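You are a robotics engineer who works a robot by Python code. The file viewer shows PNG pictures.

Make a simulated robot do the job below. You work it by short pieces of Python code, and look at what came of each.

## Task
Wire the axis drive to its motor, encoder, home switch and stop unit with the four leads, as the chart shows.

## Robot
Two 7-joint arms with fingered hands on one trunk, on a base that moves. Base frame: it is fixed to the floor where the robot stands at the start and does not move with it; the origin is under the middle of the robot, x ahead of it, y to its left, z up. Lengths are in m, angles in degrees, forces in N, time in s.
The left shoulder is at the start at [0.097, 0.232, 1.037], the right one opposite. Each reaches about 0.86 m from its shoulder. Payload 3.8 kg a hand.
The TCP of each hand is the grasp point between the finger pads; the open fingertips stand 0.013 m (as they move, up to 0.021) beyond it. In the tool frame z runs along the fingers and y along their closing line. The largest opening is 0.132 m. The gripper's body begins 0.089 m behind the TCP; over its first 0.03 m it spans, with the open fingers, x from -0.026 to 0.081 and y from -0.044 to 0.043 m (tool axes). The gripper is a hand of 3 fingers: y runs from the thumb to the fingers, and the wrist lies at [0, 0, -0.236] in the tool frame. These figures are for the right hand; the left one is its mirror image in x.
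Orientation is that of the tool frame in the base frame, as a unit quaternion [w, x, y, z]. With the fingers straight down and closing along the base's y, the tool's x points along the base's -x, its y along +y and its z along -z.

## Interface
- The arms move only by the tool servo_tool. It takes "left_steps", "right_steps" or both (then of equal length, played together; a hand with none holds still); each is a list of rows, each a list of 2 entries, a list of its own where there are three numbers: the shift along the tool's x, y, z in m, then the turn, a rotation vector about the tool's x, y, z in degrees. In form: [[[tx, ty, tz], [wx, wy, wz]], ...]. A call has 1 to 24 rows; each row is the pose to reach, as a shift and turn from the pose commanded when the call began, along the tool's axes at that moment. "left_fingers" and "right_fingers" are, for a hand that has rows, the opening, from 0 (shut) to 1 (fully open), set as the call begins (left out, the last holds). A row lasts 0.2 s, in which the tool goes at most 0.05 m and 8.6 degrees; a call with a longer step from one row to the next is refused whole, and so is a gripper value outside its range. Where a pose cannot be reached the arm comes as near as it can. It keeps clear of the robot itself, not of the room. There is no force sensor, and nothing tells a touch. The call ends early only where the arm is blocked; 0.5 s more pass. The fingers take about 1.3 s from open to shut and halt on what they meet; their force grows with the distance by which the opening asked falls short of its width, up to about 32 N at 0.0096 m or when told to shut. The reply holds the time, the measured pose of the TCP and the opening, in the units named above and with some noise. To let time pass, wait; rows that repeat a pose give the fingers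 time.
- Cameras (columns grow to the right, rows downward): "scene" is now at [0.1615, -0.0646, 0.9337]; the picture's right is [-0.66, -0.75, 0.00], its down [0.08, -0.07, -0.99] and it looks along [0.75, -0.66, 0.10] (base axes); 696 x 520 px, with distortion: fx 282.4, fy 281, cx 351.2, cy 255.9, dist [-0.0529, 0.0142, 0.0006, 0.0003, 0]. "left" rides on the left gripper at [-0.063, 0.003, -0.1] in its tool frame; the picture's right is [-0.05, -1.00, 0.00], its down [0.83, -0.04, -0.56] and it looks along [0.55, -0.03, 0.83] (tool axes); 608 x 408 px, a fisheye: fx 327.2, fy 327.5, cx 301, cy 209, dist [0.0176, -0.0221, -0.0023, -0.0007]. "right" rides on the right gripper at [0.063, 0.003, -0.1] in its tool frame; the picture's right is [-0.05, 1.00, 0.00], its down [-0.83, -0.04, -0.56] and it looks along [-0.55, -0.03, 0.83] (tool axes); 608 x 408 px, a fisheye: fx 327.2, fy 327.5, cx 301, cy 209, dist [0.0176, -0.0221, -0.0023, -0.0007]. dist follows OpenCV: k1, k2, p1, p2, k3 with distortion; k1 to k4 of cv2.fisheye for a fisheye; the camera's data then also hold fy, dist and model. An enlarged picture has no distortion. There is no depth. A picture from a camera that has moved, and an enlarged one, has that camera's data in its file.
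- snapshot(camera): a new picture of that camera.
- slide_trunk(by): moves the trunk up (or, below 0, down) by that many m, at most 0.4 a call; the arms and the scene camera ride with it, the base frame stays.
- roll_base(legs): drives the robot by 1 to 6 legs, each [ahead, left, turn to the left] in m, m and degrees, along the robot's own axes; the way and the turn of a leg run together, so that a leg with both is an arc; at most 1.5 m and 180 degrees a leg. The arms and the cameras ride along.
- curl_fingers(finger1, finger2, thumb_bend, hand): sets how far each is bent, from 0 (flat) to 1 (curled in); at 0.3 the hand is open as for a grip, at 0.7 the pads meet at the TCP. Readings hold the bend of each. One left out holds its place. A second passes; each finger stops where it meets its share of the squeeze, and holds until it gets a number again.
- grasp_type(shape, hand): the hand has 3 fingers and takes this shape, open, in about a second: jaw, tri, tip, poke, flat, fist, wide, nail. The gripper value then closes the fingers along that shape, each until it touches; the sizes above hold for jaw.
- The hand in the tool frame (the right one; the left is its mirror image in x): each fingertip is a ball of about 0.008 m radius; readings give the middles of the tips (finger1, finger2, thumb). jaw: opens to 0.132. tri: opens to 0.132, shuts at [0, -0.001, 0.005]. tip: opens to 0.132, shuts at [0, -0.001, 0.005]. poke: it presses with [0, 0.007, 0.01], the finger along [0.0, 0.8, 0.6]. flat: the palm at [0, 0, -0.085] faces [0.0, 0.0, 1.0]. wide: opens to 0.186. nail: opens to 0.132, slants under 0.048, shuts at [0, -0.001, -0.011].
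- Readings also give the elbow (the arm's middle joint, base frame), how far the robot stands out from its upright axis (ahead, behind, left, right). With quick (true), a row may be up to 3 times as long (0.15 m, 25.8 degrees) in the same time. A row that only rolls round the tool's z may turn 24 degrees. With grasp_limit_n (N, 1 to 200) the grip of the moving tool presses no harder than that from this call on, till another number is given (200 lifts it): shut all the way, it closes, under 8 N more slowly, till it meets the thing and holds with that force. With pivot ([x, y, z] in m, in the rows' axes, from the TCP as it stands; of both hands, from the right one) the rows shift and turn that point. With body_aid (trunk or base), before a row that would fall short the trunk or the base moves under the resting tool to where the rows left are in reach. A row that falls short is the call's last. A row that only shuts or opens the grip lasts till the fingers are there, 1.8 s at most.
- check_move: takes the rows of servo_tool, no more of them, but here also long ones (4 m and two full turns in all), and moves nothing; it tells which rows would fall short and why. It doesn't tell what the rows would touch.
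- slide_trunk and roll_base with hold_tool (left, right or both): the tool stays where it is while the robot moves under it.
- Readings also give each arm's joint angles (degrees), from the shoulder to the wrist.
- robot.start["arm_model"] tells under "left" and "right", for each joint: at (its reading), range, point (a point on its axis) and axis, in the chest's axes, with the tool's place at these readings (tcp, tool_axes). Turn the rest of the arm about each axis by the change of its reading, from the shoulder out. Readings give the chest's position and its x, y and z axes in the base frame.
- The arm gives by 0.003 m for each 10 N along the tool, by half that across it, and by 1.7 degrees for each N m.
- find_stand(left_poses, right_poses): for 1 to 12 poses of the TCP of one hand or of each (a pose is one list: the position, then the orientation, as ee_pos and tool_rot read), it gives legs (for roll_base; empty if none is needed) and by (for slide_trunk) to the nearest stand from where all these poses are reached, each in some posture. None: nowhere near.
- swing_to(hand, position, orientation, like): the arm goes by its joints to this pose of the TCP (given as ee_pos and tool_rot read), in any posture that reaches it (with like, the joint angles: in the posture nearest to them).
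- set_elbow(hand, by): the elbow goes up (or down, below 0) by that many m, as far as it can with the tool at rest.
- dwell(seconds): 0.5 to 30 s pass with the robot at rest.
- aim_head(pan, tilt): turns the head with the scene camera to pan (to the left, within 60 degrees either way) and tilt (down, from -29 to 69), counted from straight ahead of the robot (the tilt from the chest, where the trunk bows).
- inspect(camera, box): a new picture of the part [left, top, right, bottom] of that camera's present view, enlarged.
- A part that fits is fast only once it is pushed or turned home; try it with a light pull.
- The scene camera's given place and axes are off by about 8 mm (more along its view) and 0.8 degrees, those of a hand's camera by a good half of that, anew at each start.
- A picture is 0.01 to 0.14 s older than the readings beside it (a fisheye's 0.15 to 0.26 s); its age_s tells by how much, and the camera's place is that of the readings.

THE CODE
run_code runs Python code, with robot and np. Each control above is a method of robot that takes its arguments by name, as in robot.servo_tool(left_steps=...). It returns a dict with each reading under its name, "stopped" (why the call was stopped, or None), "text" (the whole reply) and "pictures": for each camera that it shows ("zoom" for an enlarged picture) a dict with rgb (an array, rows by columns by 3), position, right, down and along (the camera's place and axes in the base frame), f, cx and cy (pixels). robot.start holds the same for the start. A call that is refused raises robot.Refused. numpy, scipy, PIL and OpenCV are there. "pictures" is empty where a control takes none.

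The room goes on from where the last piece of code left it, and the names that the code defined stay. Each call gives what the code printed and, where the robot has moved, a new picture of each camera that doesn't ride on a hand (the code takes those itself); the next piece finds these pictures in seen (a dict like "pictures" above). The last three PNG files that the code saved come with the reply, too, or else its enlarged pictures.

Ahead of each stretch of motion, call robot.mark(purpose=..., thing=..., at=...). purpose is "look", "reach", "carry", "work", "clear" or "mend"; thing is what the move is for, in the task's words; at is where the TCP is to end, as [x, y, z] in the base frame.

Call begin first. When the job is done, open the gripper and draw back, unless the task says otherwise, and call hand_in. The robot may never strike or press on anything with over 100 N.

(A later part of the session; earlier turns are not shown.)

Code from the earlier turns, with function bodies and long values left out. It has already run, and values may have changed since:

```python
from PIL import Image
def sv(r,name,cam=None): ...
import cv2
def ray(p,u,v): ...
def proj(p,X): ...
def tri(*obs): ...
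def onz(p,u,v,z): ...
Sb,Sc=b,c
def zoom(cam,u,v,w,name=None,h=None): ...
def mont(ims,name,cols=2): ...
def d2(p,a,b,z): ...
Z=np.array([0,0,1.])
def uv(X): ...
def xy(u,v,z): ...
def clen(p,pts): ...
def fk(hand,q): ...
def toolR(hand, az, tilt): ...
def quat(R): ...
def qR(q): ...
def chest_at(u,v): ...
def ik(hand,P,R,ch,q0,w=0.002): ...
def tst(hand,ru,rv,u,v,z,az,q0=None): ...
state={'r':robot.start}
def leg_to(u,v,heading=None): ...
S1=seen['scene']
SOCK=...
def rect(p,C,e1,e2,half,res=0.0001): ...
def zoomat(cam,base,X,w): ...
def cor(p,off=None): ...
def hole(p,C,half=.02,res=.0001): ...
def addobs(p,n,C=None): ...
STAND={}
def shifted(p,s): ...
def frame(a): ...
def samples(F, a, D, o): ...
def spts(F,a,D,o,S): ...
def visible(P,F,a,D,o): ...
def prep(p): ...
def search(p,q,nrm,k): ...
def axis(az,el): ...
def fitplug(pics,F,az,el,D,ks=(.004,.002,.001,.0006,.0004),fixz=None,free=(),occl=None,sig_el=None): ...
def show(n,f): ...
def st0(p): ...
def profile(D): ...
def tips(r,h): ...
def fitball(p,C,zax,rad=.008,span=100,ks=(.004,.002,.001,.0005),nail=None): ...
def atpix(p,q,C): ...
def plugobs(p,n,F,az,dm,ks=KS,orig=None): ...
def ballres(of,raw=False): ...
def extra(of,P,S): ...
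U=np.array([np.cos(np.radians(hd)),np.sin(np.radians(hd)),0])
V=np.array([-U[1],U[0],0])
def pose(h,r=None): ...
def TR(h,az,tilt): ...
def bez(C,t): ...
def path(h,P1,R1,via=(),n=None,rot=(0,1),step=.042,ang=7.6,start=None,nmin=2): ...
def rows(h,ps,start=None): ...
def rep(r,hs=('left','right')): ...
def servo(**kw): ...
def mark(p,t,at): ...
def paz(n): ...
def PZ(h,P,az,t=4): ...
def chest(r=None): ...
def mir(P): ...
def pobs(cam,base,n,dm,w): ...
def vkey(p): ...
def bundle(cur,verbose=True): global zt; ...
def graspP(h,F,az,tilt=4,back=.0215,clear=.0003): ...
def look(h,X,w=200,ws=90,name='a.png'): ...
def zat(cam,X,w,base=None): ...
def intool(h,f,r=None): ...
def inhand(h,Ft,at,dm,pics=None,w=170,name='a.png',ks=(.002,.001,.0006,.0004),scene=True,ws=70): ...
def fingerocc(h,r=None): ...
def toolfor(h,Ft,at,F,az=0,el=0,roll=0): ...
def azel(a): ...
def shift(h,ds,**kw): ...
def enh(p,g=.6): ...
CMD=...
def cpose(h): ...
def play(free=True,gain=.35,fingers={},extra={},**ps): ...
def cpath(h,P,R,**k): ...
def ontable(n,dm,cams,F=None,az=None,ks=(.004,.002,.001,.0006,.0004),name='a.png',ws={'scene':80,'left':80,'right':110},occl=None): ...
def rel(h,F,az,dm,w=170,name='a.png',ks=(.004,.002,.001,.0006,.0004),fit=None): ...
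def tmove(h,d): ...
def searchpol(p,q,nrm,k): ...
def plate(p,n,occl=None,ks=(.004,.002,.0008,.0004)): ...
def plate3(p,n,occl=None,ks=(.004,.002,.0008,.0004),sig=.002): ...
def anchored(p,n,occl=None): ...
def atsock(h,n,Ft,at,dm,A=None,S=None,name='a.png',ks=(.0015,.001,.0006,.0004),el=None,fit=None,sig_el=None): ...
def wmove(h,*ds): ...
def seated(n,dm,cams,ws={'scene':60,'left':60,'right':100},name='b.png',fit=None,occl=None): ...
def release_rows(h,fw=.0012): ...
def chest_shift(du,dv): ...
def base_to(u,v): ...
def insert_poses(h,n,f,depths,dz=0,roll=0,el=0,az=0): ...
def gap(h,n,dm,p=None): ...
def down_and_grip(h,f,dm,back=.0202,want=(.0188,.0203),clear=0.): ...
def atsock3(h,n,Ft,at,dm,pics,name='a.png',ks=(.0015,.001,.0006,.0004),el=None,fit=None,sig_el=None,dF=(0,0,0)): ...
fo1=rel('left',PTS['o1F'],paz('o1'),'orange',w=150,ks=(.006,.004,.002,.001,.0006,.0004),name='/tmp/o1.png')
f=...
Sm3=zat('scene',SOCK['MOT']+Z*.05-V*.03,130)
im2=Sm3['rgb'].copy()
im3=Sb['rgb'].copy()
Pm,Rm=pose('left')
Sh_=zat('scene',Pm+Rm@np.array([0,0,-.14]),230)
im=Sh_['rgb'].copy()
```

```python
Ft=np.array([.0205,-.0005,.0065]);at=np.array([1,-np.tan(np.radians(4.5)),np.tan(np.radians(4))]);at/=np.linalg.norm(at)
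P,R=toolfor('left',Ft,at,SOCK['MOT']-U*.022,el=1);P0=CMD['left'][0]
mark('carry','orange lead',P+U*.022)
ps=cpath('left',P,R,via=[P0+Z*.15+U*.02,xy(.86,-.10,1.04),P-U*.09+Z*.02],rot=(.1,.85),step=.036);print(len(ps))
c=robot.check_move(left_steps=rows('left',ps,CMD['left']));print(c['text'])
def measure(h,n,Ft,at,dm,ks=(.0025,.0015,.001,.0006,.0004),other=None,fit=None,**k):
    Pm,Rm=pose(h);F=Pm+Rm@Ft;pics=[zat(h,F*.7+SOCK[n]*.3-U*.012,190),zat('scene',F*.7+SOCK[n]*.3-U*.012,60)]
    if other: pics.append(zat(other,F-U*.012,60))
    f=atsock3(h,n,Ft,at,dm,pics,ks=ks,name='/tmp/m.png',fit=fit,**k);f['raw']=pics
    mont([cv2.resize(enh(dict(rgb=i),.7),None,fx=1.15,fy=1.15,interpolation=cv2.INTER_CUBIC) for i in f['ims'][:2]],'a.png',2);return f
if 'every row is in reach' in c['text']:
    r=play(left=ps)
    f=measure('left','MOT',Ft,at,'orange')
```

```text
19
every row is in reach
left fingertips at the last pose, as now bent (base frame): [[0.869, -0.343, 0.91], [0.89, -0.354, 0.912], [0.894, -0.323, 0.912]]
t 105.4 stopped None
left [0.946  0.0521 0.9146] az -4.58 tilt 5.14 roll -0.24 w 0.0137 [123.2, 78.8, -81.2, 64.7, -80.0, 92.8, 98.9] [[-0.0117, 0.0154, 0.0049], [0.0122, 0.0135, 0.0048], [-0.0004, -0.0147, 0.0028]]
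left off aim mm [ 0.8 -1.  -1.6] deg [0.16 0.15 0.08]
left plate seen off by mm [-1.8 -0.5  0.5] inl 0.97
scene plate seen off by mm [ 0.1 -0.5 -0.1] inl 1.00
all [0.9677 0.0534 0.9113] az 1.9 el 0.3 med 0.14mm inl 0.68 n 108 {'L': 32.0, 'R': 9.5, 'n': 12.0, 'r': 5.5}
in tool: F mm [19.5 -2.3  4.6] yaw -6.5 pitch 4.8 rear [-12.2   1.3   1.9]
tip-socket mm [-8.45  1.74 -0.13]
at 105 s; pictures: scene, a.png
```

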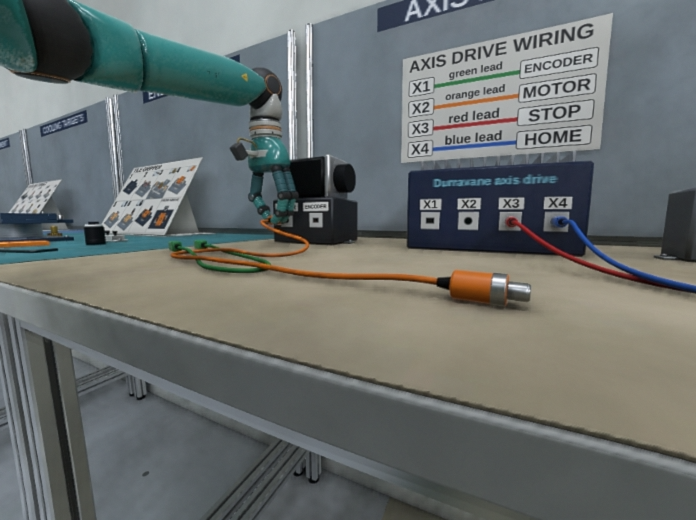

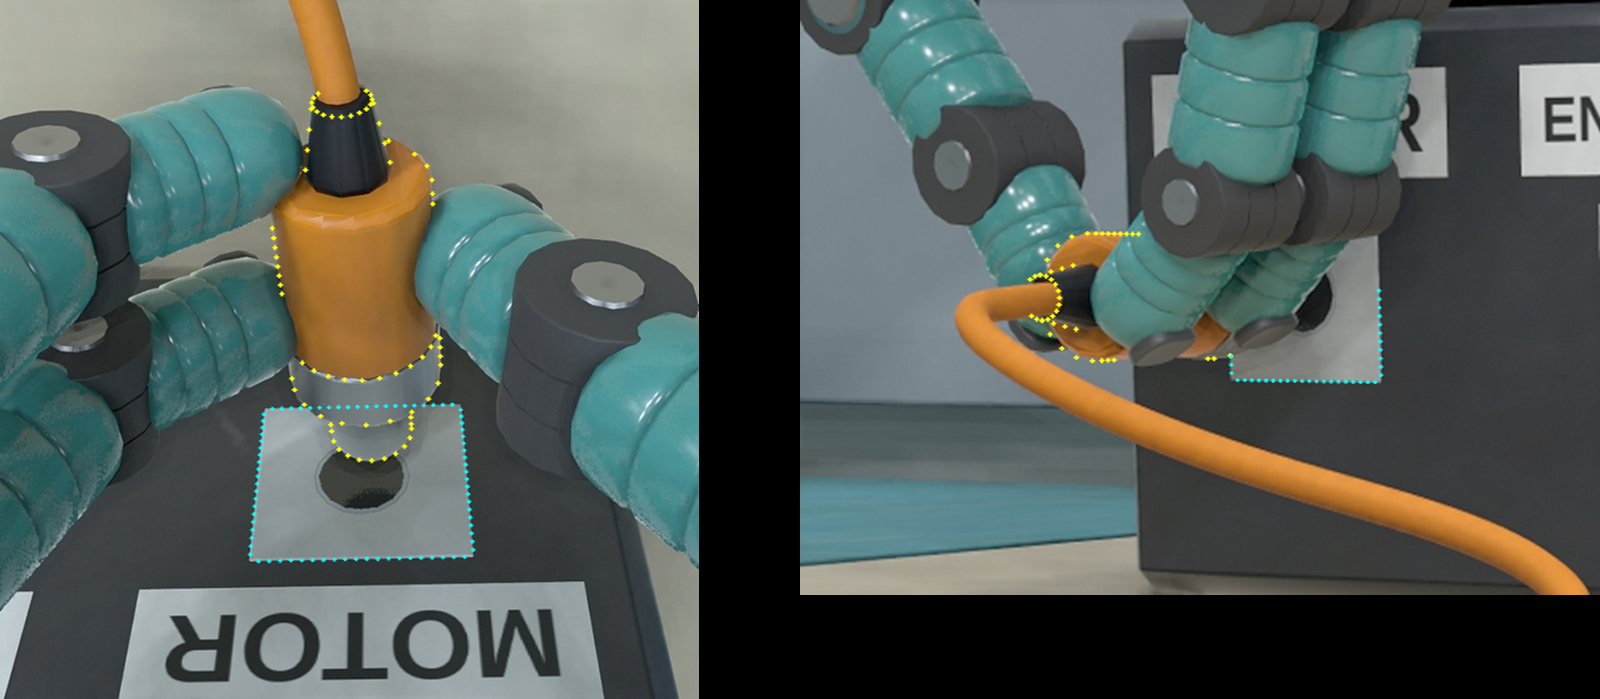

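```python
ps=insert_poses('left','MOT',f,[-.005,-.0025,.001,.005,.010,.0135,.016,.0172,.0172],el=.5,az=0)
mark('work','orange lead',ps[-1][0]-U*.005)
r=play(left=ps,free=False)
g1,p1=gap('left','MOT','orange');S2=zat('scene',SOCK['MOT']-U*.02+Z*.05,130);mont([enh(p1),enh(S2)],'a.png')
```

```text
t 107.3 stopped None
left [0.9639 0.0535 0.9162] az -6.69 tilt 4.30 roll -0.35 w 0.0138 [123.6, 73.3, -81.3, 54.9, -80.7, 94.3, 92.7] [[-0.0117, 0.0154, 0.0049], [0.0122, 0.0135, 0.0048], [0.0, -0.0142, 0.0025]]
left off aim mm [-7.2  1.4  0.5] deg [ 0.15 -0.9   0.3 ]
gap mm 0.73 (plate edge off -5.1)
at 107 s; pictures: scene, a.png
```

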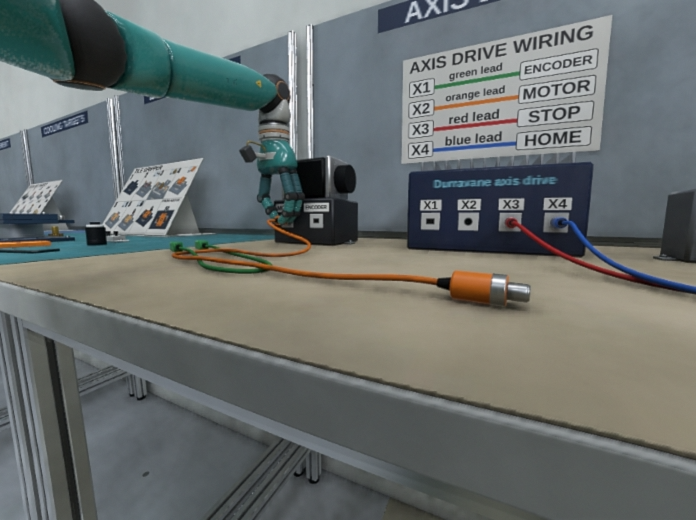

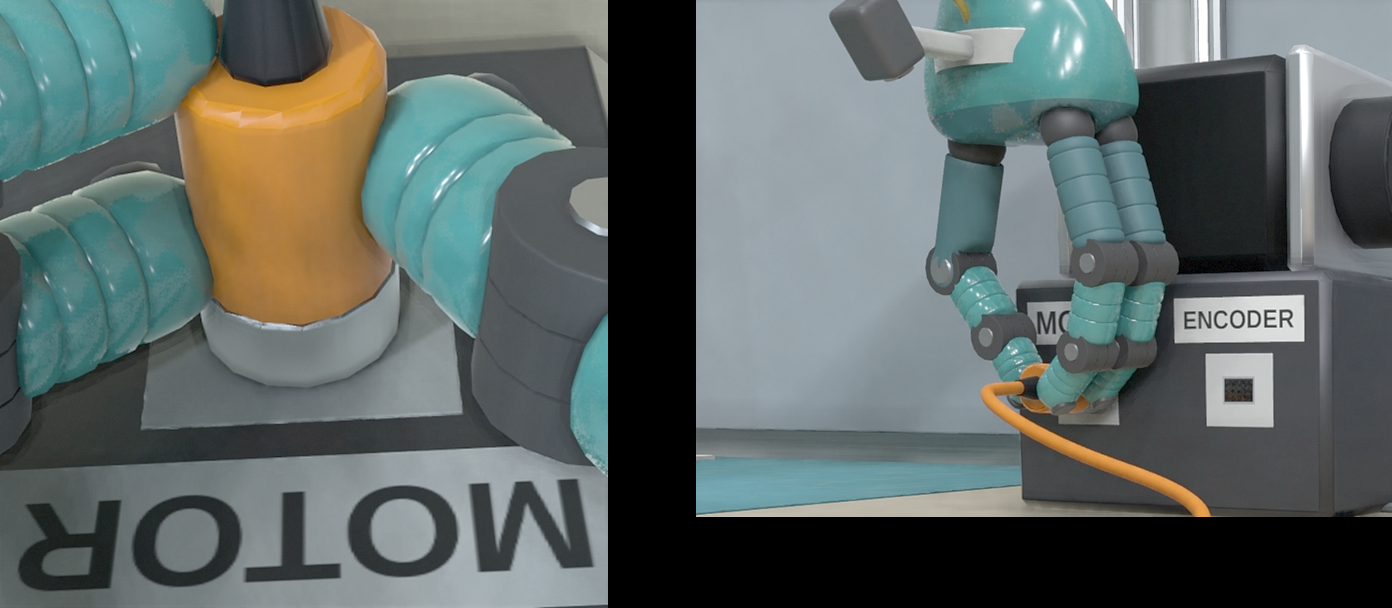

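```python
r=play(left=wmove('left',(-.004,0,0),(-.0076,0,0)),free=False)
g2,p2=gap('left','MOT','orange')
fo1=ontable('o1','orange',['scene'],fo1['F'],fo1['az'],name='/tmp/m.png',ws={'scene':130})
mont([enh(p1),enh(p2),fo1['ims'][0]],'c.png',3);Image.open('c.png').resize((1800,524)).save('a.png')
```

```text
t 108.0 stopped None
left [0.963  0.0522 0.9164] az -6.70 tilt 4.99 roll -0.42 w 0.0133 [124.9, 74.9, -83.6, 57.5, -79.3, 92.8, 93.6] [[-0.0117, 0.0154, 0.0049], [0.0122, 0.0135, 0.0048], [0.0, -0.0142, 0.0025]]
left off aim mm [-0.5  0.1  0.7] deg [ 0.22 -0.21  0.3 ]
gap mm 0.85 (plate edge off -3.4)
o1 [ 0.6851 -0.3415  0.8707] az -98.1 el -0.0 med 0.06mm inl 0.89 n 107 {'L': 32.0, 'R': 9.5, 'n': 12.0, 'r': 5.5}
at 108 s; pictures: scene, a.png
```

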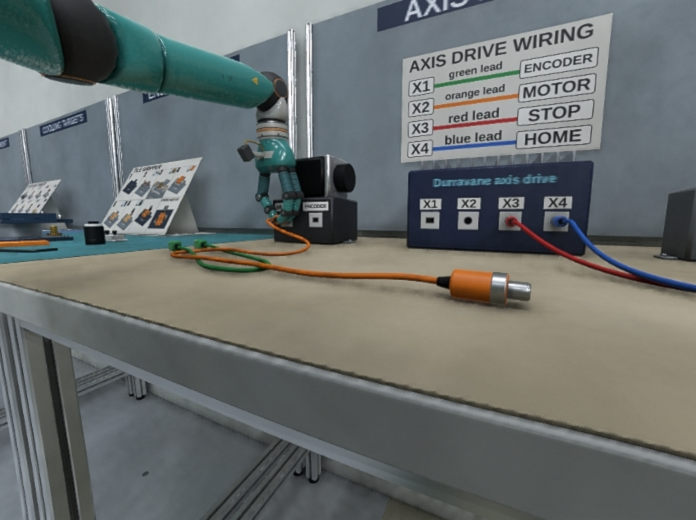

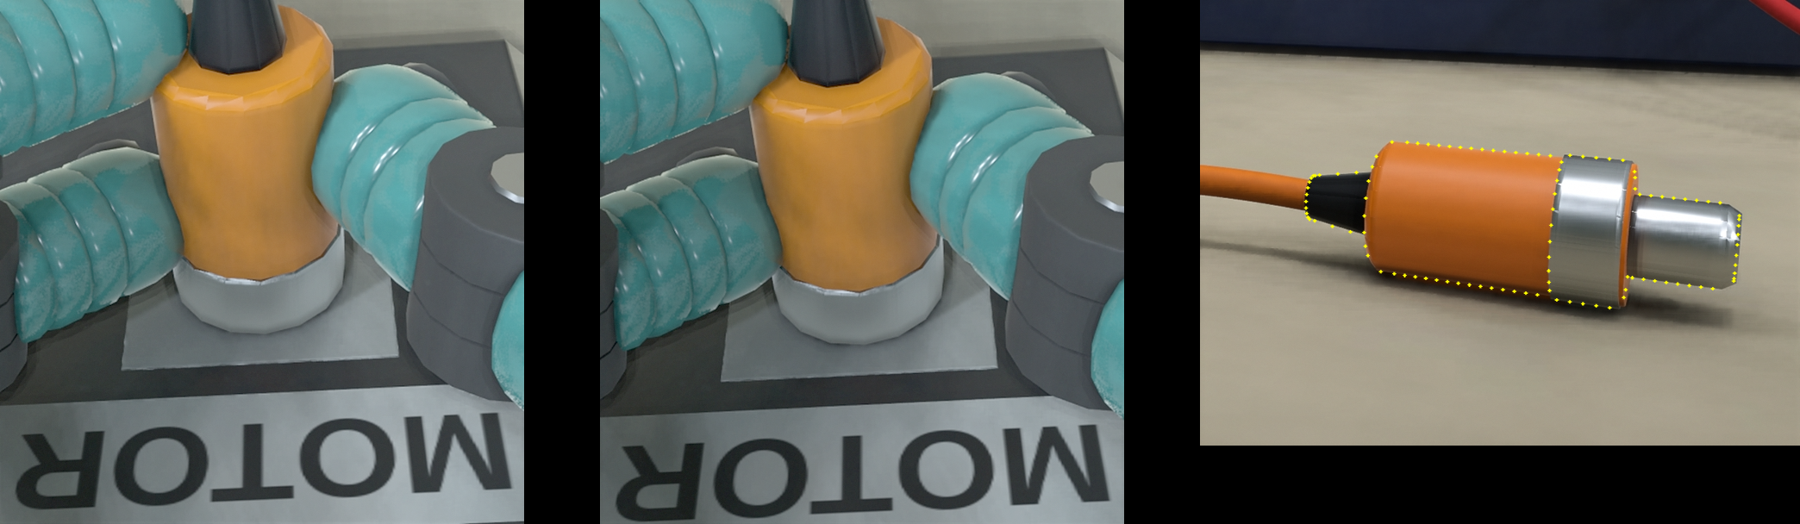

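```python
Pg,Rg_=graspP('left',xy(.6851,-.3405,.8707),-98.2,clear=.0003,back=.021)
up=release_rows('left');ps=path('left',Pg+Z*.02,Rg_,start=up[-1],via=[xy(.90,.03,1.01),Pg+Z*.16+V*.05],rot=(.1,.85),step=.042)
c=robot.check_move(left_steps=rows('left',up+ps,CMD['left']));print(len(ps),c['text'])
if 'every row is in reach' in c['text']:
    mark('clear','orange lead',up[-1][0]);r=play(left=up,fingers={'left':.22},free=False)
    mark('reach','orange lead',Pg);r=play(left=ps,gain=.5)
    f=rel('left',fo1['F'],fo1['az'],'orange',w=200,name='b.png')
    f2=seated('MOT','orange',['scene'],name='a.png',ws={'scene':60})
```

```text
19 every row is in reach
left fingertips at the last pose, as now bent (base frame): [[0.493, -0.552, 0.89], [0.481, -0.573, 0.892], [0.511, -0.578, 0.893]]
t 109.3 stopped None
left [0.9568 0.0541 0.9367] az -6.47 tilt 5.39 roll -0.28 w 0.0290 [126.9, 76.0, -83.0, 58.3, -79.5, 95.0, 94.1] [[-0.0117, 0.0226, 0.0049], [0.0118, 0.022, 0.0053], [0.0, -0.0236, 0.0043]]
left off aim mm [ 1.1  2.  -1. ] deg [0.1  0.19 0.07]
t 113.5 stopped None
left [ 0.6881 -0.3182  0.8953] az -98.40 tilt 4.10 roll 0.16 w 0.0298 [132.0, 58.7, -74.7, 125.7, -70.1, 84.3, 87.7] [[-0.0117, 0.0226, 0.0049], [0.0118, 0.022, 0.0053], [0.0, -0.0236, 0.0043]]
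left off aim mm [-0.   1.2  0.3] deg [-0.18  0.1   0.2 ]
free [ 0.685  -0.3408  0.8707] az -98.2 el 0.0 med 0.08mm inl 0.78 n 104 {'L': 32.0, 'R': 9.5, 'n': 12.0, 'r': 5.5}
in tool: F mm [21.  -0.3 26.2] yaw -0.2 pitch 4.1 rear [-10.9  -0.2  23.9]
on bench [ 0.685  -0.3407  0.8708] az -98.2 el 0.0 med 0.08mm inl 0.78 n 104 {'L': 32.0, 'R': 9.5, 'n': 12.0, 'r': 5.5}
in tool: F mm [20.9 -0.3 26.1] yaw -0.2 pitch 4.1 rear [-11.   -0.2  23.8]
by aim [ 0.6851 -0.3413  0.8706] -98.08799153477216
scene plate seen off by mm [-0.9 -1.3  0.1] inl 1.00
MOT [0.9915 0.0543 0.9115] az -2.5 el -0.6 med 0.01mm inl 0.85 n 80 {'L': 32.0, 'R': 9.5, 'n': 12.0, 'r': 5.5}
face-socket mm [ 3.3  2.3 -0. ]
at 114 s; pictures: scene, b.png
```

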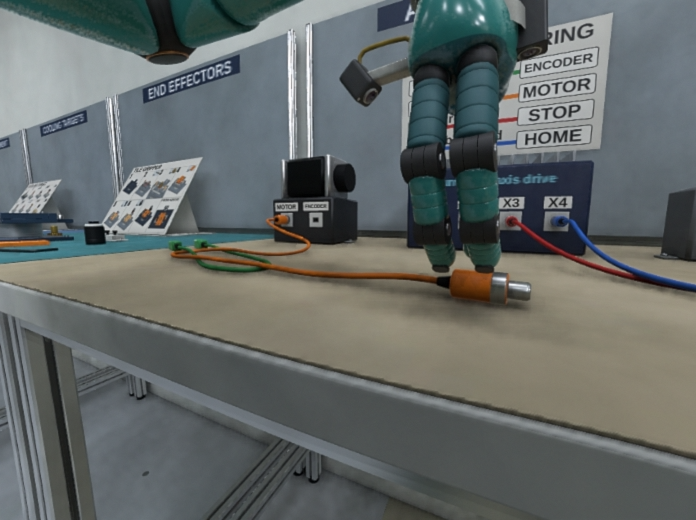

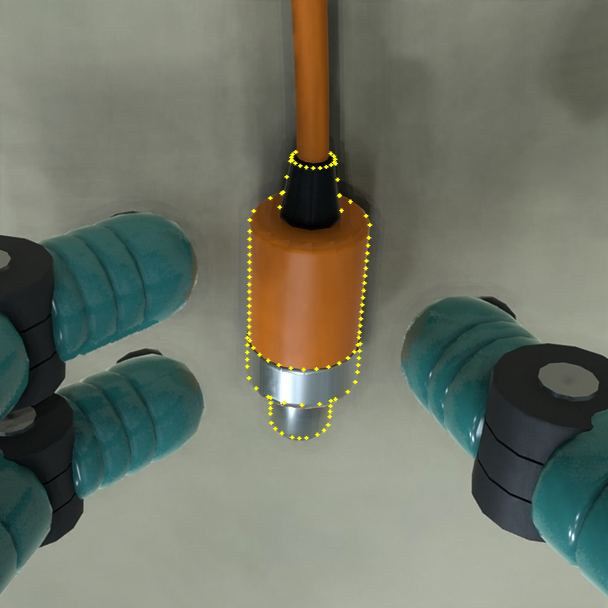

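```python
d=np.array([.0006,0,.0203])
r=play(left=tmove('left',d*.45)+tmove('left',d*.85)+tmove('left',d),free=False)
g=rel('left',f['F'],f['az'],'orange',w=210,name='b.png');Pm,Rm=pose('left');Ft=Rm.T@(g['F']-Pm)
if .0193<Ft[0]<.0214:
    r=play(left=tmove('left',[0,0,0]),fingers={'left':0},free=False)
    f,Ft,at,A,S=inhand('left',Ft*np.array([1,0.2,1]),np.array([1,-.04,.07]),'orange',ws=130,ks=(.003,.002,.001,.0006,.0004))
```

```text
t 114.4 stopped None
left [ 0.6883 -0.3219  0.8761] az -98.35 tilt 4.10 roll 0.16 w 0.0302 [129.9, 57.8, -76.1, 126.6, -73.2, 82.7, 88.7] [[-0.0117, 0.0226, 0.0049], [0.0118, 0.022, 0.0053], [0.0, -0.0236, 0.0043]]
left off aim mm [ 0.5 -1.1  1.1] deg [-0.09  0.05  0.05]
free [ 0.6851 -0.3395  0.8677] az -98.2 el 0.0 med 0.07mm inl 0.79 n 99 {'L': 32.0, 'R': 9.5, 'n': 12.0, 'r': 5.5}
in tool: F mm [17.3  0.6  9.6] yaw -0.1 pitch 4.1 rear [-14.7   0.7   7.3]
on bench [ 0.6855 -0.3361  0.8715] az -98.2 el 0.0 med 0.07mm inl 0.79 n 99 {'L': 32.0, 'R': 9.5, 'n': 12.0, 'r': 5.5}
in tool: F mm [14.1  0.7  5.6] yaw -0.1 pitch 4.1 rear [-17.8   0.8   3.3]
by aim [ 0.685  -0.335   0.8703] -98.18858859717949
at 114 s; pictures: scene, b.png
```

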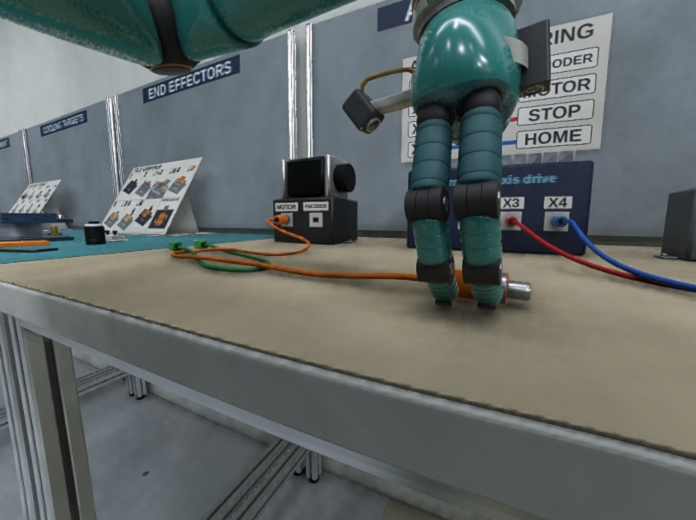

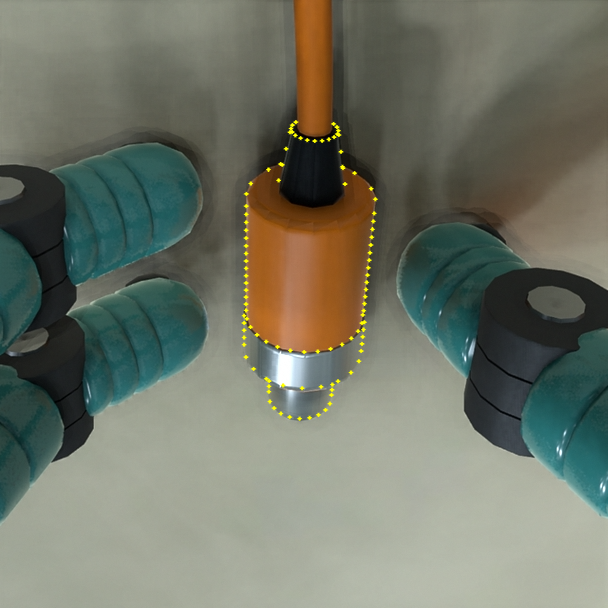

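```python
r=robot.dwell(seconds=.5);state['r']=r;rep(r,['left'])
g=rel('left',f['F'],f['az'],'orange',w=210,name='b.png');Pm,Rm=pose('left');Ft=Rm.T@(g['F']-Pm)
S=zat('scene',g['F']+V*.015,150);Image.fromarray(S['rgb']).save('a.png')
```

```text
t 114.9 stopped None
left [ 0.6883 -0.3219  0.8761] az -98.35 tilt 4.10 roll 0.16 w 0.0302 [130.0, 57.7, -76.1, 126.6, -73.2, 82.7, 88.7] [[-0.0117, 0.0226, 0.0049], [0.0118, 0.022, 0.0053], [0.0, -0.0236, 0.0043]]
free [ 0.6844 -0.3397  0.8702] az -98.3 el 0.0 med 0.08mm inl 0.77 n 101 {'L': 32.0, 'R': 9.5, 'n': 12.0, 'r': 5.5}
in tool: F mm [17.7  1.3  7.2] yaw -0.1 pitch 4.1 rear [-14.2   1.3   4.9]
on bench [ 0.6845 -0.3385  0.8715] az -98.3 el 0.0 med 0.08mm inl 0.77 n 101 {'L': 32.0, 'R': 9.5, 'n': 12.0, 'r': 5.5}
in tool: F mm [16.6  1.3  5.8] yaw -0.1 pitch 4.1 rear [-15.3   1.4   3.5]
by aim [ 0.684  -0.3374  0.8703] -98.23320817897972
at 115 s; pictures: scene, b.png, a.png
```

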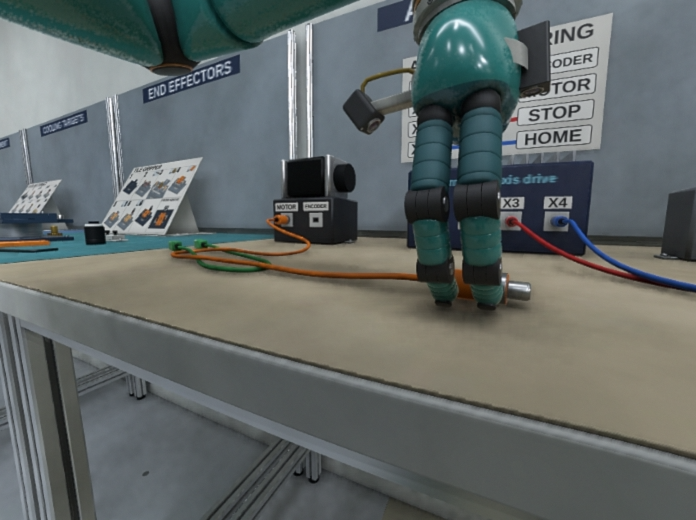

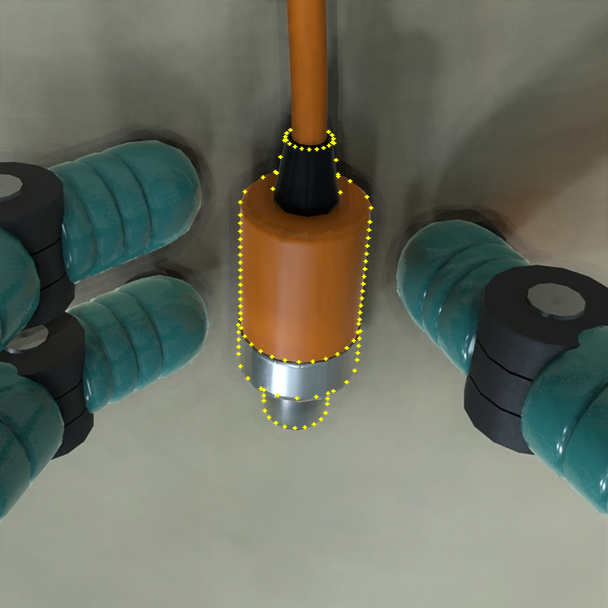

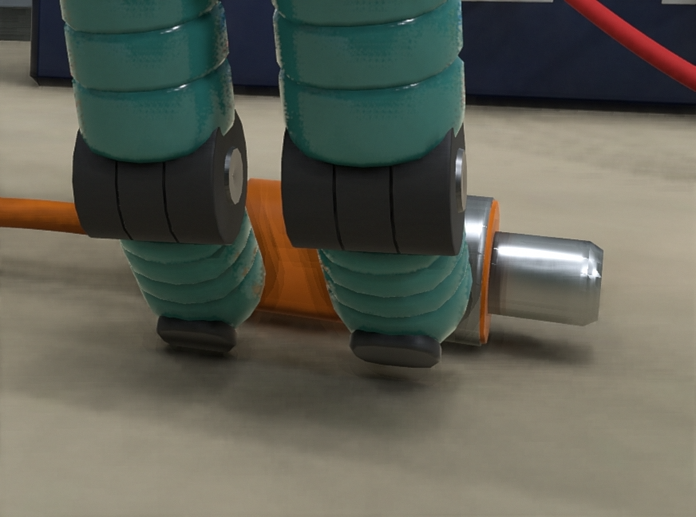

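```python
r=play(left=tmove('left',[-.0029,.001,0])*2,free=False)
r=play(left=tmove('left',[0,0,0]),fingers={'left':0},free=False)
f,Ft,at,A,S=inhand('left',np.array([.020,-.0005,.0062]),np.array([1,-.04,.07]),'orange',ws=140,ks=(.003,.002,.001,.0006,.0004))
```

```text
t 115.8 stopped None
left [ 0.6864 -0.3188  0.876 ] az -98.35 tilt 4.10 roll 0.16 w 0.0292 [129.8, 58.2, -76.0, 127.1, -73.1, 82.7, 88.8] [[-0.0118, 0.0206, 0.0053], [0.0118, 0.022, 0.0053], [0.0, -0.0236, 0.0043]]
left off aim mm [-0.8 -1.   1.3] deg [-0.09  0.05  0.05]
t 117.1 stopped None
left [ 0.6853 -0.3187  0.8763] az -98.24 tilt 3.99 roll 0.37 w 0.0163 [130.0, 58.2, -75.9, 127.1, -72.8, 82.9, 88.8] [[-0.0118, 0.0134, 0.0065], [0.0124, 0.0184, 0.0053], [-0.0003, -0.0177, 0.0048]]
left off aim mm [-2.  -0.9  1.6] deg [-0.28 -0.06 -0.06]
hand [ 0.681  -0.3398  0.8712] az -98.3 el 0.6 med 0.07mm inl 0.87 n 75 {'L': 32.0, 'R': 9.5, 'n': 12.0, 'r': 5.5}
in tool: F mm [21.1  1.1  6.6] yaw 0.1 pitch 3.4 rear [-10.9   1.1   4.7]
at 117 s; pictures: scene, a.png
```

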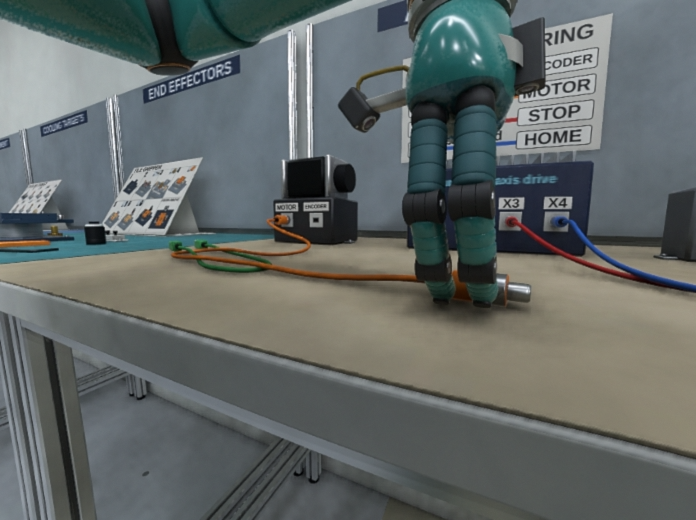

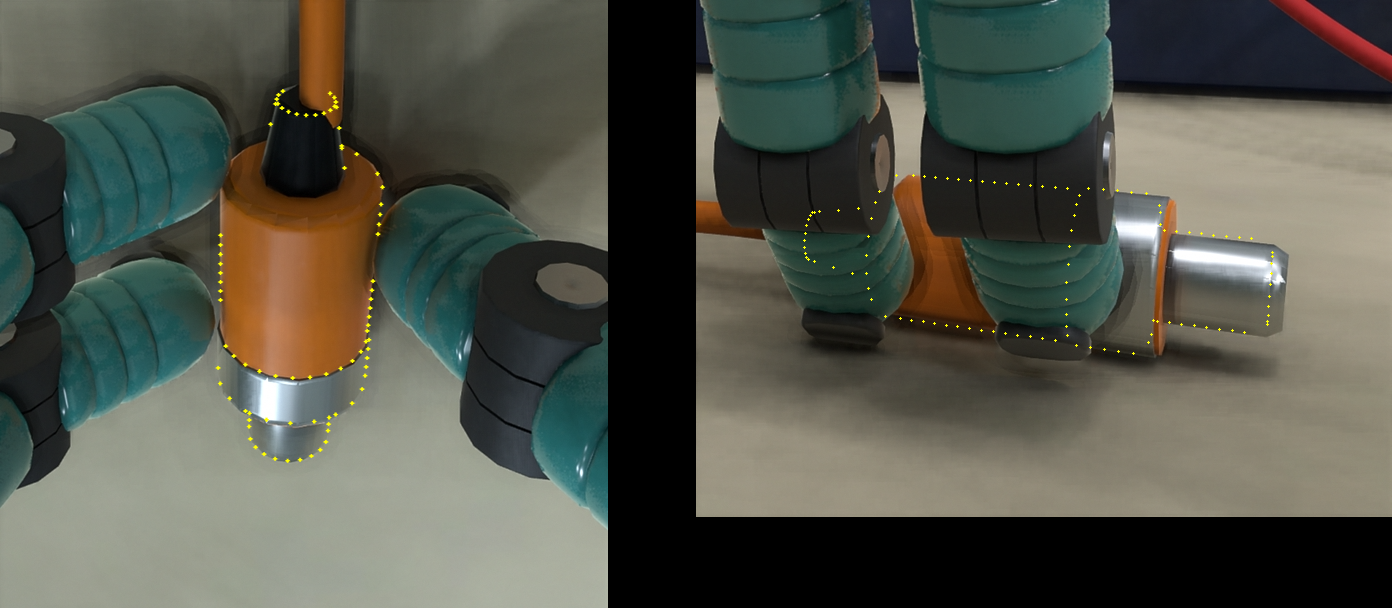

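```python
r=play(left=wmove('left',(0,0,.0013),(0,0,.0013),(0,0,.0013)),fingers={'left':0},free=False)
f,Ft,at,A,S=inhand('left',Ft,at,'orange',ws=140,ks=(.003,.002,.001,.0006,.0004))
```

```text
t 118.0 stopped None
left [ 0.6872 -0.3179  0.8762] az -98.41 tilt 4.15 roll 0.06 w 0.0145 [129.9, 58.4, -75.8, 127.1, -73.0, 82.9, 88.6] [[-0.0122, 0.0143, 0.0055], [0.0125, 0.0146, 0.0053], [-0.0001, -0.0156, 0.0028]]
left off aim mm [-0.  -0.1  0.2] deg [0.01 0.1  0.1 ]
hand [ 0.6843 -0.3384  0.871 ] az -97.1 el -1.0 med 0.07mm inl 0.77 n 66 {'L': 32.0, 'R': 9.5, 'n': 12.0, 'r': 5.5}
in tool: F mm [20.2 -0.1  6.7] yaw -1.3 pitch 5.1 rear [-11.6   0.7   3.8]
at 118 s; pictures: scene, a.png
```

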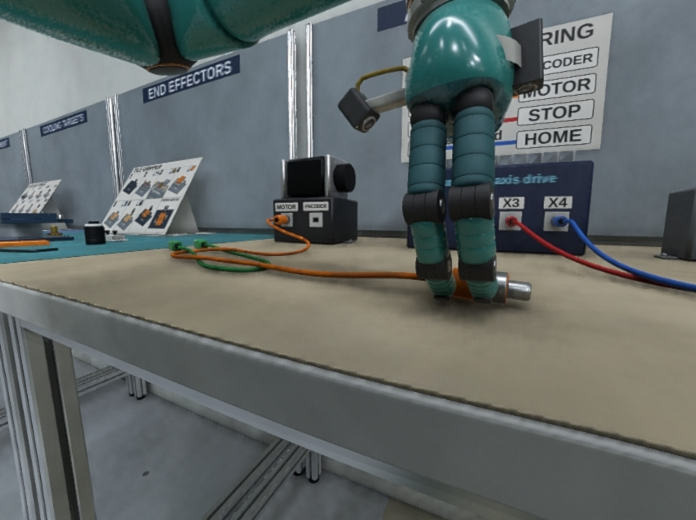

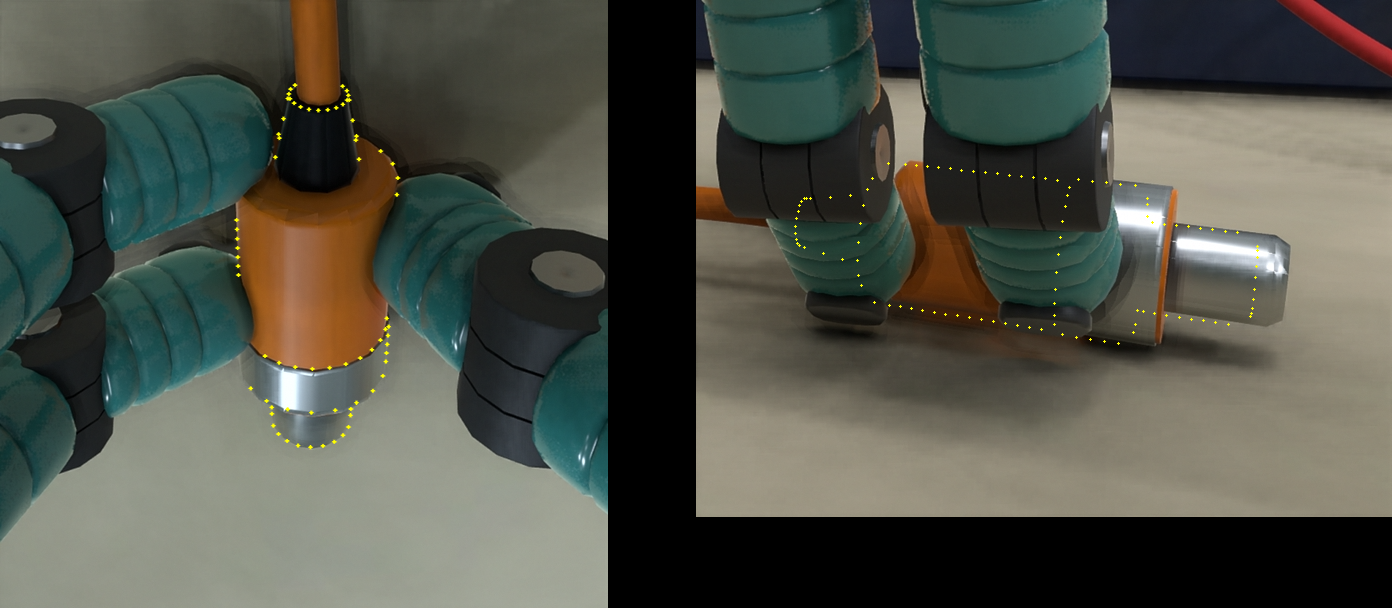

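```python
Ft=np.array([.021,-.0008,.0065]);at=np.array([1,-np.tan(np.radians(4.5)),np.tan(np.radians(4.8))]);at/=np.linalg.norm(at)
P,R=toolfor('left',Ft,at,SOCK['X2']-U*.022);P0=CMD['left'][0]
mark('carry','orange lead',P+U*.022)
ps=cpath('left',P,R,via=[P0+Z*.09,xy(.80,-.30,.96),P-U*.06],rot=(.1,.9),step=.03);ps+=[ps[-1]];print(len(ps))
c=robot.check_move(left_steps=rows('left',ps,CMD['left']));print(c['text'])
if 'every row is in reach' in c['text']:
    r=play(left=ps)
    f=measure('left','X2',Ft,at,'orange',other='right')
```

```text
19
every row is in reach
left fingertips at the last pose, as now bent (base frame): [[0.723, -0.668, 0.911], [0.744, -0.681, 0.913], [0.747, -0.648, 0.914]]
t 122.2 stopped None
left [ 0.946  -0.303   0.9174] az -4.57 tilt 4.81 roll -0.16 w 0.0146 [136.2, 43.6, -88.5, 67.2, -74.2, 88.8, 137.2] [[-0.0118, 0.0127, 0.0058], [0.0116, 0.014, 0.0041], [-0.0001, -0.0156, 0.0028]]
left off aim mm [1.  1.2 1.2] deg [0.15 0.01 0.09]
left plate seen off by mm [-3.2 -0.2  0.6] inl 0.98
scene plate seen off by mm [-1.  -0.9  0.2] inl 1.00
right plate seen off by mm [-0.1 -0.4  0. ] inl 1.00
all [ 0.9707 -0.3051  0.9119] az -3.2 el -0.7 med 0.08mm inl 0.76 n 149 {'L': 32.0, 'R': 9.5, 'n': 12.0, 'r': 5.5}
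in tool: F mm [21.1  0.6  6.6] yaw -1.4 pitch 5.5 rear [-10.7   1.4   3.6]
tip-socket mm [-5.8  -0.69  0.31]
at 122 s; pictures: scene, a.png
```

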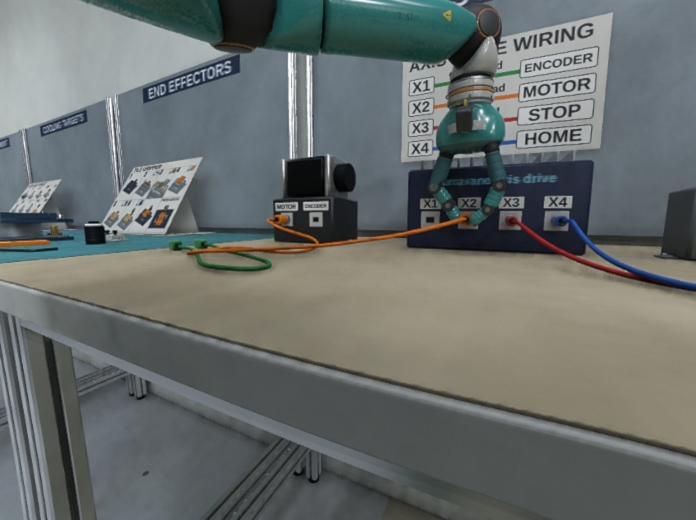

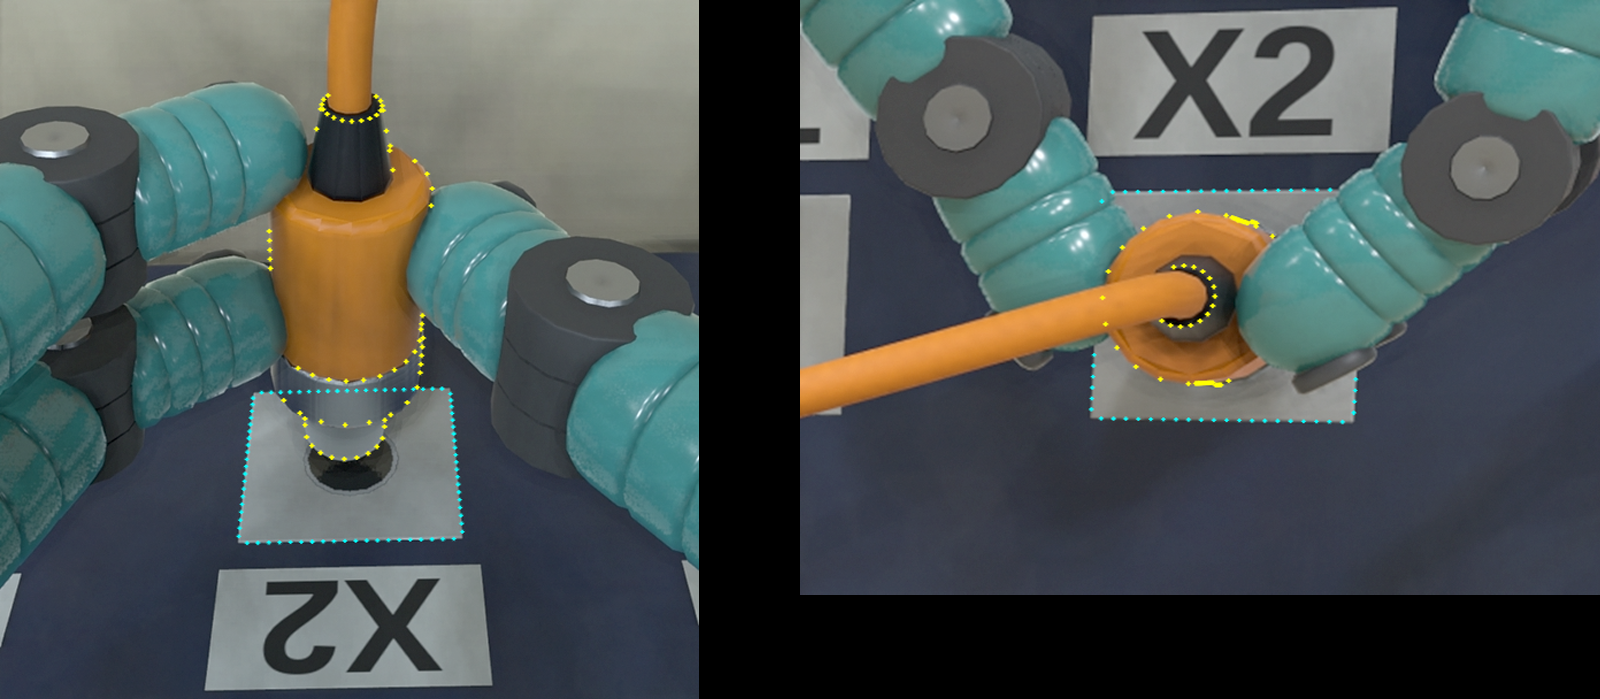

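```python
ps=insert_poses('left','X2',f,[-.004,-.002,.001,.005,.010,.0135,.016,.017,.017],el=0,az=-.7)
mark('work','orange lead',ps[-1][0]-U*.005)
r=play(left=ps,free=False)
g1,p1=gap('left','X2','orange');Rz=zat('right',SOCK['X2']-U*.015,54);mont([enh(p1),enh(Rz)],'a.png')
```

```text
t 124.1 stopped None
left [ 0.9636 -0.3041  0.9168] az -1.99 tilt 5.35 roll -0.29 w 0.0140 [136.0, 40.5, -88.8, 60.4, -74.7, 89.2, 136.0] [[-0.0119, 0.012, 0.0047], [0.0116, 0.014, 0.0041], [-0.0004, -0.0143, 0.0028]]
left off aim mm [-4.4  0.4  0.9] deg [ 0.21 -0.17 -0.06]
gap mm 0.80 (plate edge off -1.9)
at 124 s; pictures: scene, a.png
```

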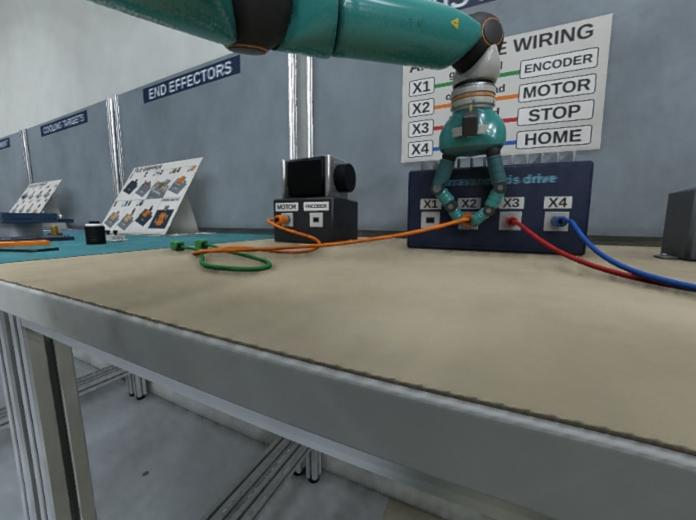

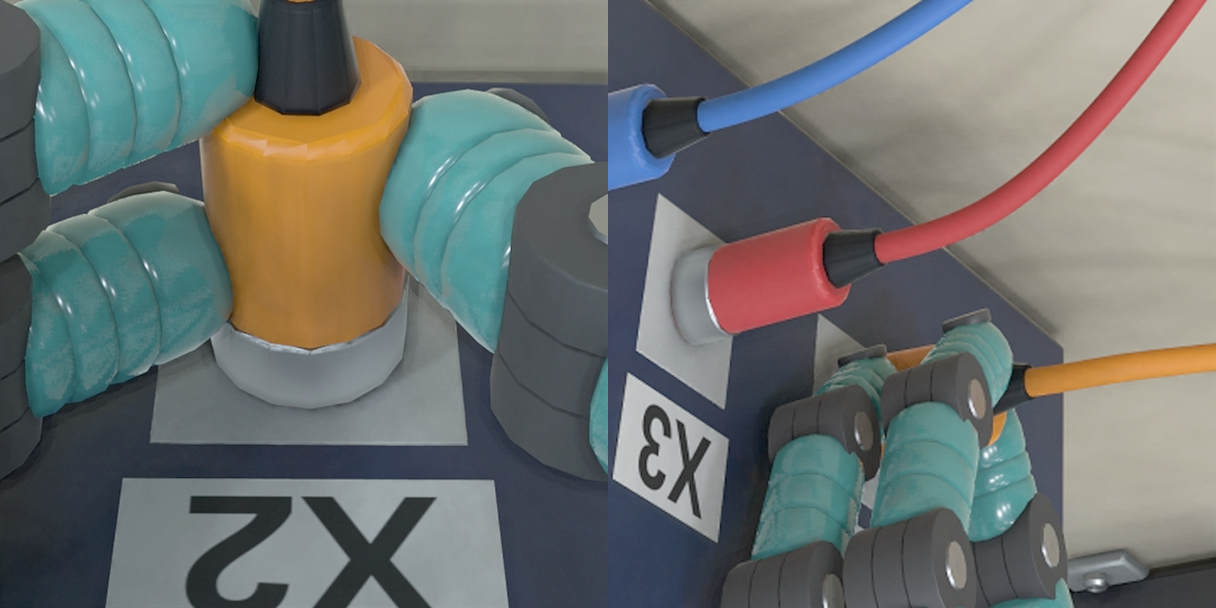

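```python
r=play(left=wmove('left',(-.004,0,0),(-.0072,0,0),(-.0072,0,0)),free=False)
g2,p2=gap('left','X2','orange');mont([enh(p1),enh(p2)],'a.png')
Sg=zat('scene',xy(.82,.12,.868),64);Sg3=zat('scene',xy(.8,.0,.87),190);mont([Sg,Sg3],'b.png')
```

```text
t 125.0 stopped None
left [ 0.9616 -0.3049  0.9161] az -2.09 tilt 5.87 roll -0.06 w 0.0134 [136.1, 41.5, -88.7, 62.7, -75.1, 88.5, 137.3] [[-0.0118, 0.0111, 0.0045], [0.0116, 0.014, 0.0041], [-0.0004, -0.0143, 0.0028]]
left off aim mm [ 0.7 -0.4  0.2] deg [-0.03  0.35  0.04]
gap mm 1.40 (plate edge off -2.1)
at 125 s; pictures: scene, a.png, b.png
```

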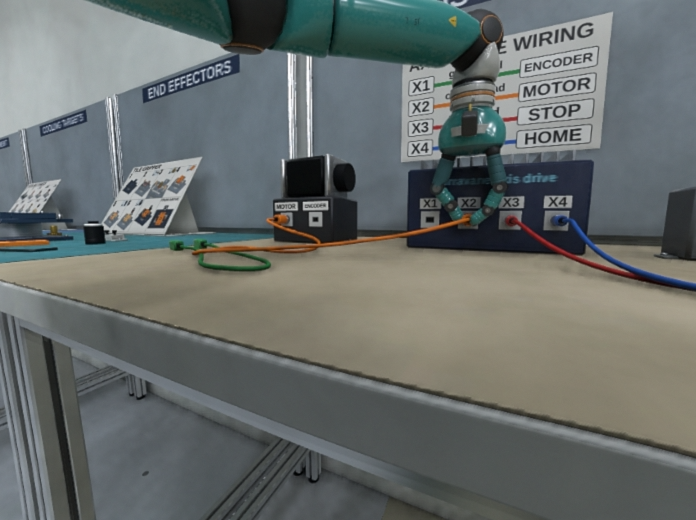

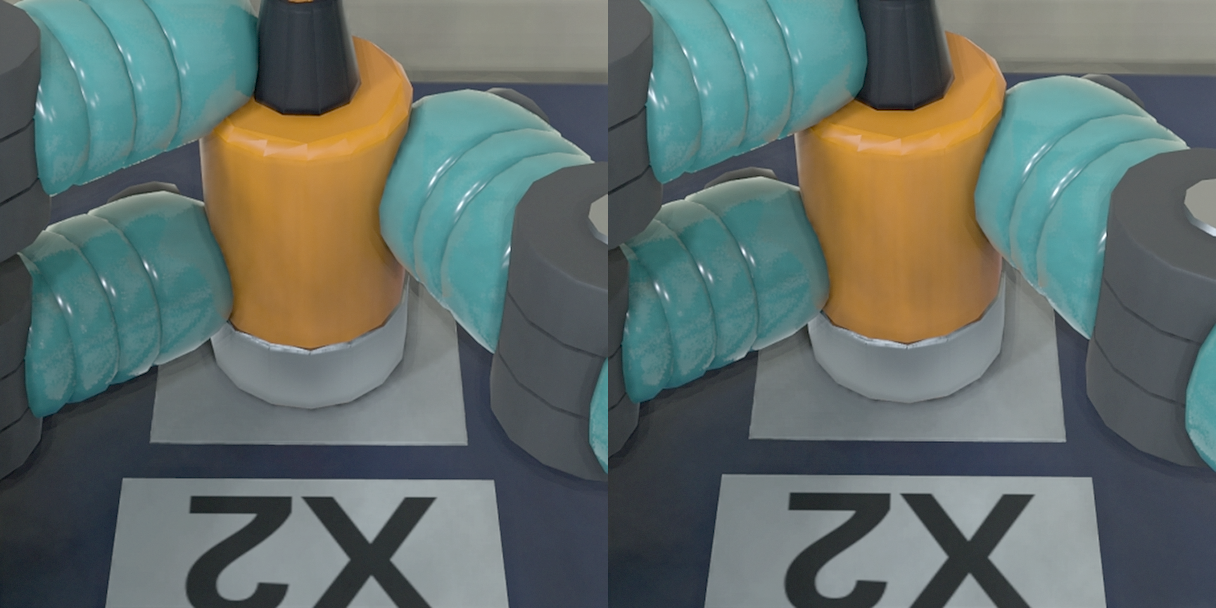

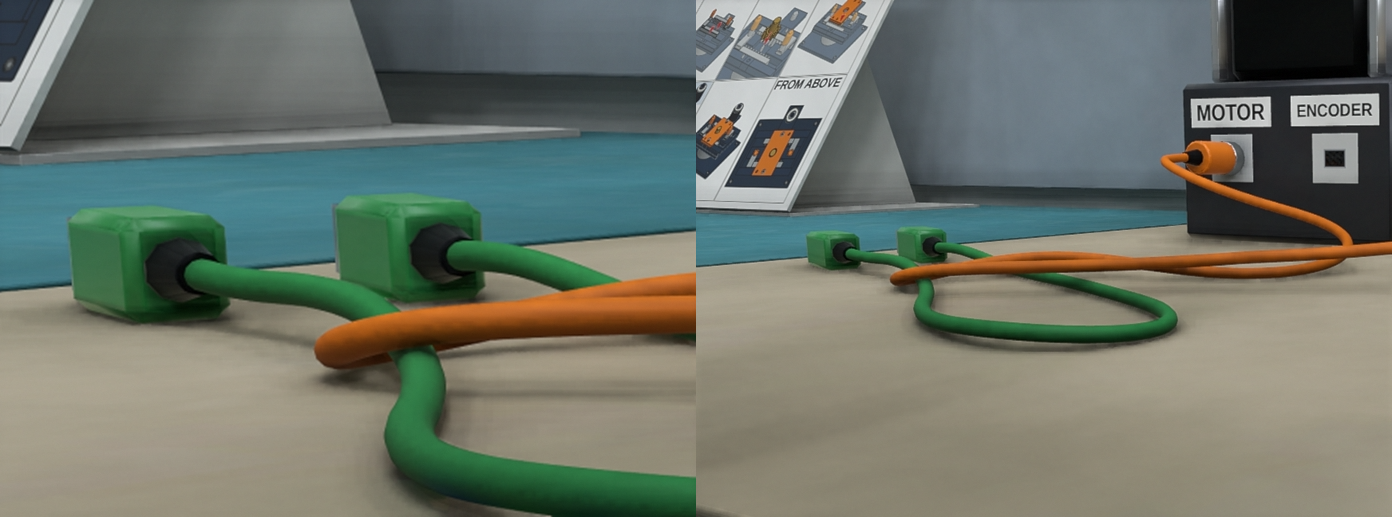

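```python
r=play(left=wmove('left',(.0035,0,0)),free=False)
up=release_rows('left',fw=-.0012);PK=xy(.72,-.02,1.01)
ps=up+path('left',PK,TR('left',-90,4),start=up[-1],via=[xy(.88,-.28,1.02)],rot=(.1,1),step=.04,ang=8.2)
c=robot.check_move(left_steps=rows('left',ps,CMD['left']));print(len(ps),c['text'])
if 'every row is in reach' in c['text']:
    mark('clear','orange lead',PK)
    r=play(left=ps+[ps[-1]],fingers={'left':.22},gain=.5)
    f1=seated('X2','orange',['right','left','scene'],name='c.png',ws={'scene':70,'left':70,'right':60})
    Image.open('c.png').resize((1800,524)).save('a.png')
    Lw=sv(robot.snapshot(camera='left'),'b.png');Lw['cam']='left'
```

```text
t 125.6 stopped None
left [ 0.9616 -0.3051  0.916 ] az -1.99 tilt 5.71 roll -0.25 w 0.0134 [136.0, 41.3, -88.7, 62.2, -75.1, 88.6, 137.0] [[-0.0123, 0.0095, 0.0048], [0.0116, 0.014, 0.0041], [-0.0004, -0.0143, 0.0028]]
left off aim mm [-2.7 -0.6  0.1] deg [ 0.17  0.19 -0.07]
18 every row is in reach
left fingertips at the last pose, as now bent (base frame): [[0.645, -0.296, 1.005], [0.631, -0.316, 1.007], [0.662, -0.317, 1.007]]
t 129.6 stopped None
left [ 0.7159 -0.0218  1.0091] az -90.33 tilt 4.13 roll -0.06 w 0.0284 [132.5, 105.5, -69.7, 113.2, -59.7, 107.3, 43.2] [[-0.0125, 0.0228, 0.0053], [0.0115, 0.0228, 0.0057], [0.0008, -0.0241, 0.0048]]
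left off aim mm [-4.1 -1.8 -0.9] deg [0.04 0.13 0.33]
right plate seen off by mm [-0.4 -2.8 -0.9] inl 0.98
left plate seen off by mm [ 0.1 -0.2  0.6] inl 0.50
scene plate seen off by mm [-1.6 -1.   0.1] inl 1.00
X2 [ 0.9878 -0.306   0.9115] az 0.5 el -0.6 med 0.09mm inl 0.74 n 170 {'L': 32.0, 'R': 9.5, 'n': 12.0, 'r': 5.5}
face-socket mm [-0.68 -0.93  0.02]
at 130 s; pictures: scene, a.png, b.png
```

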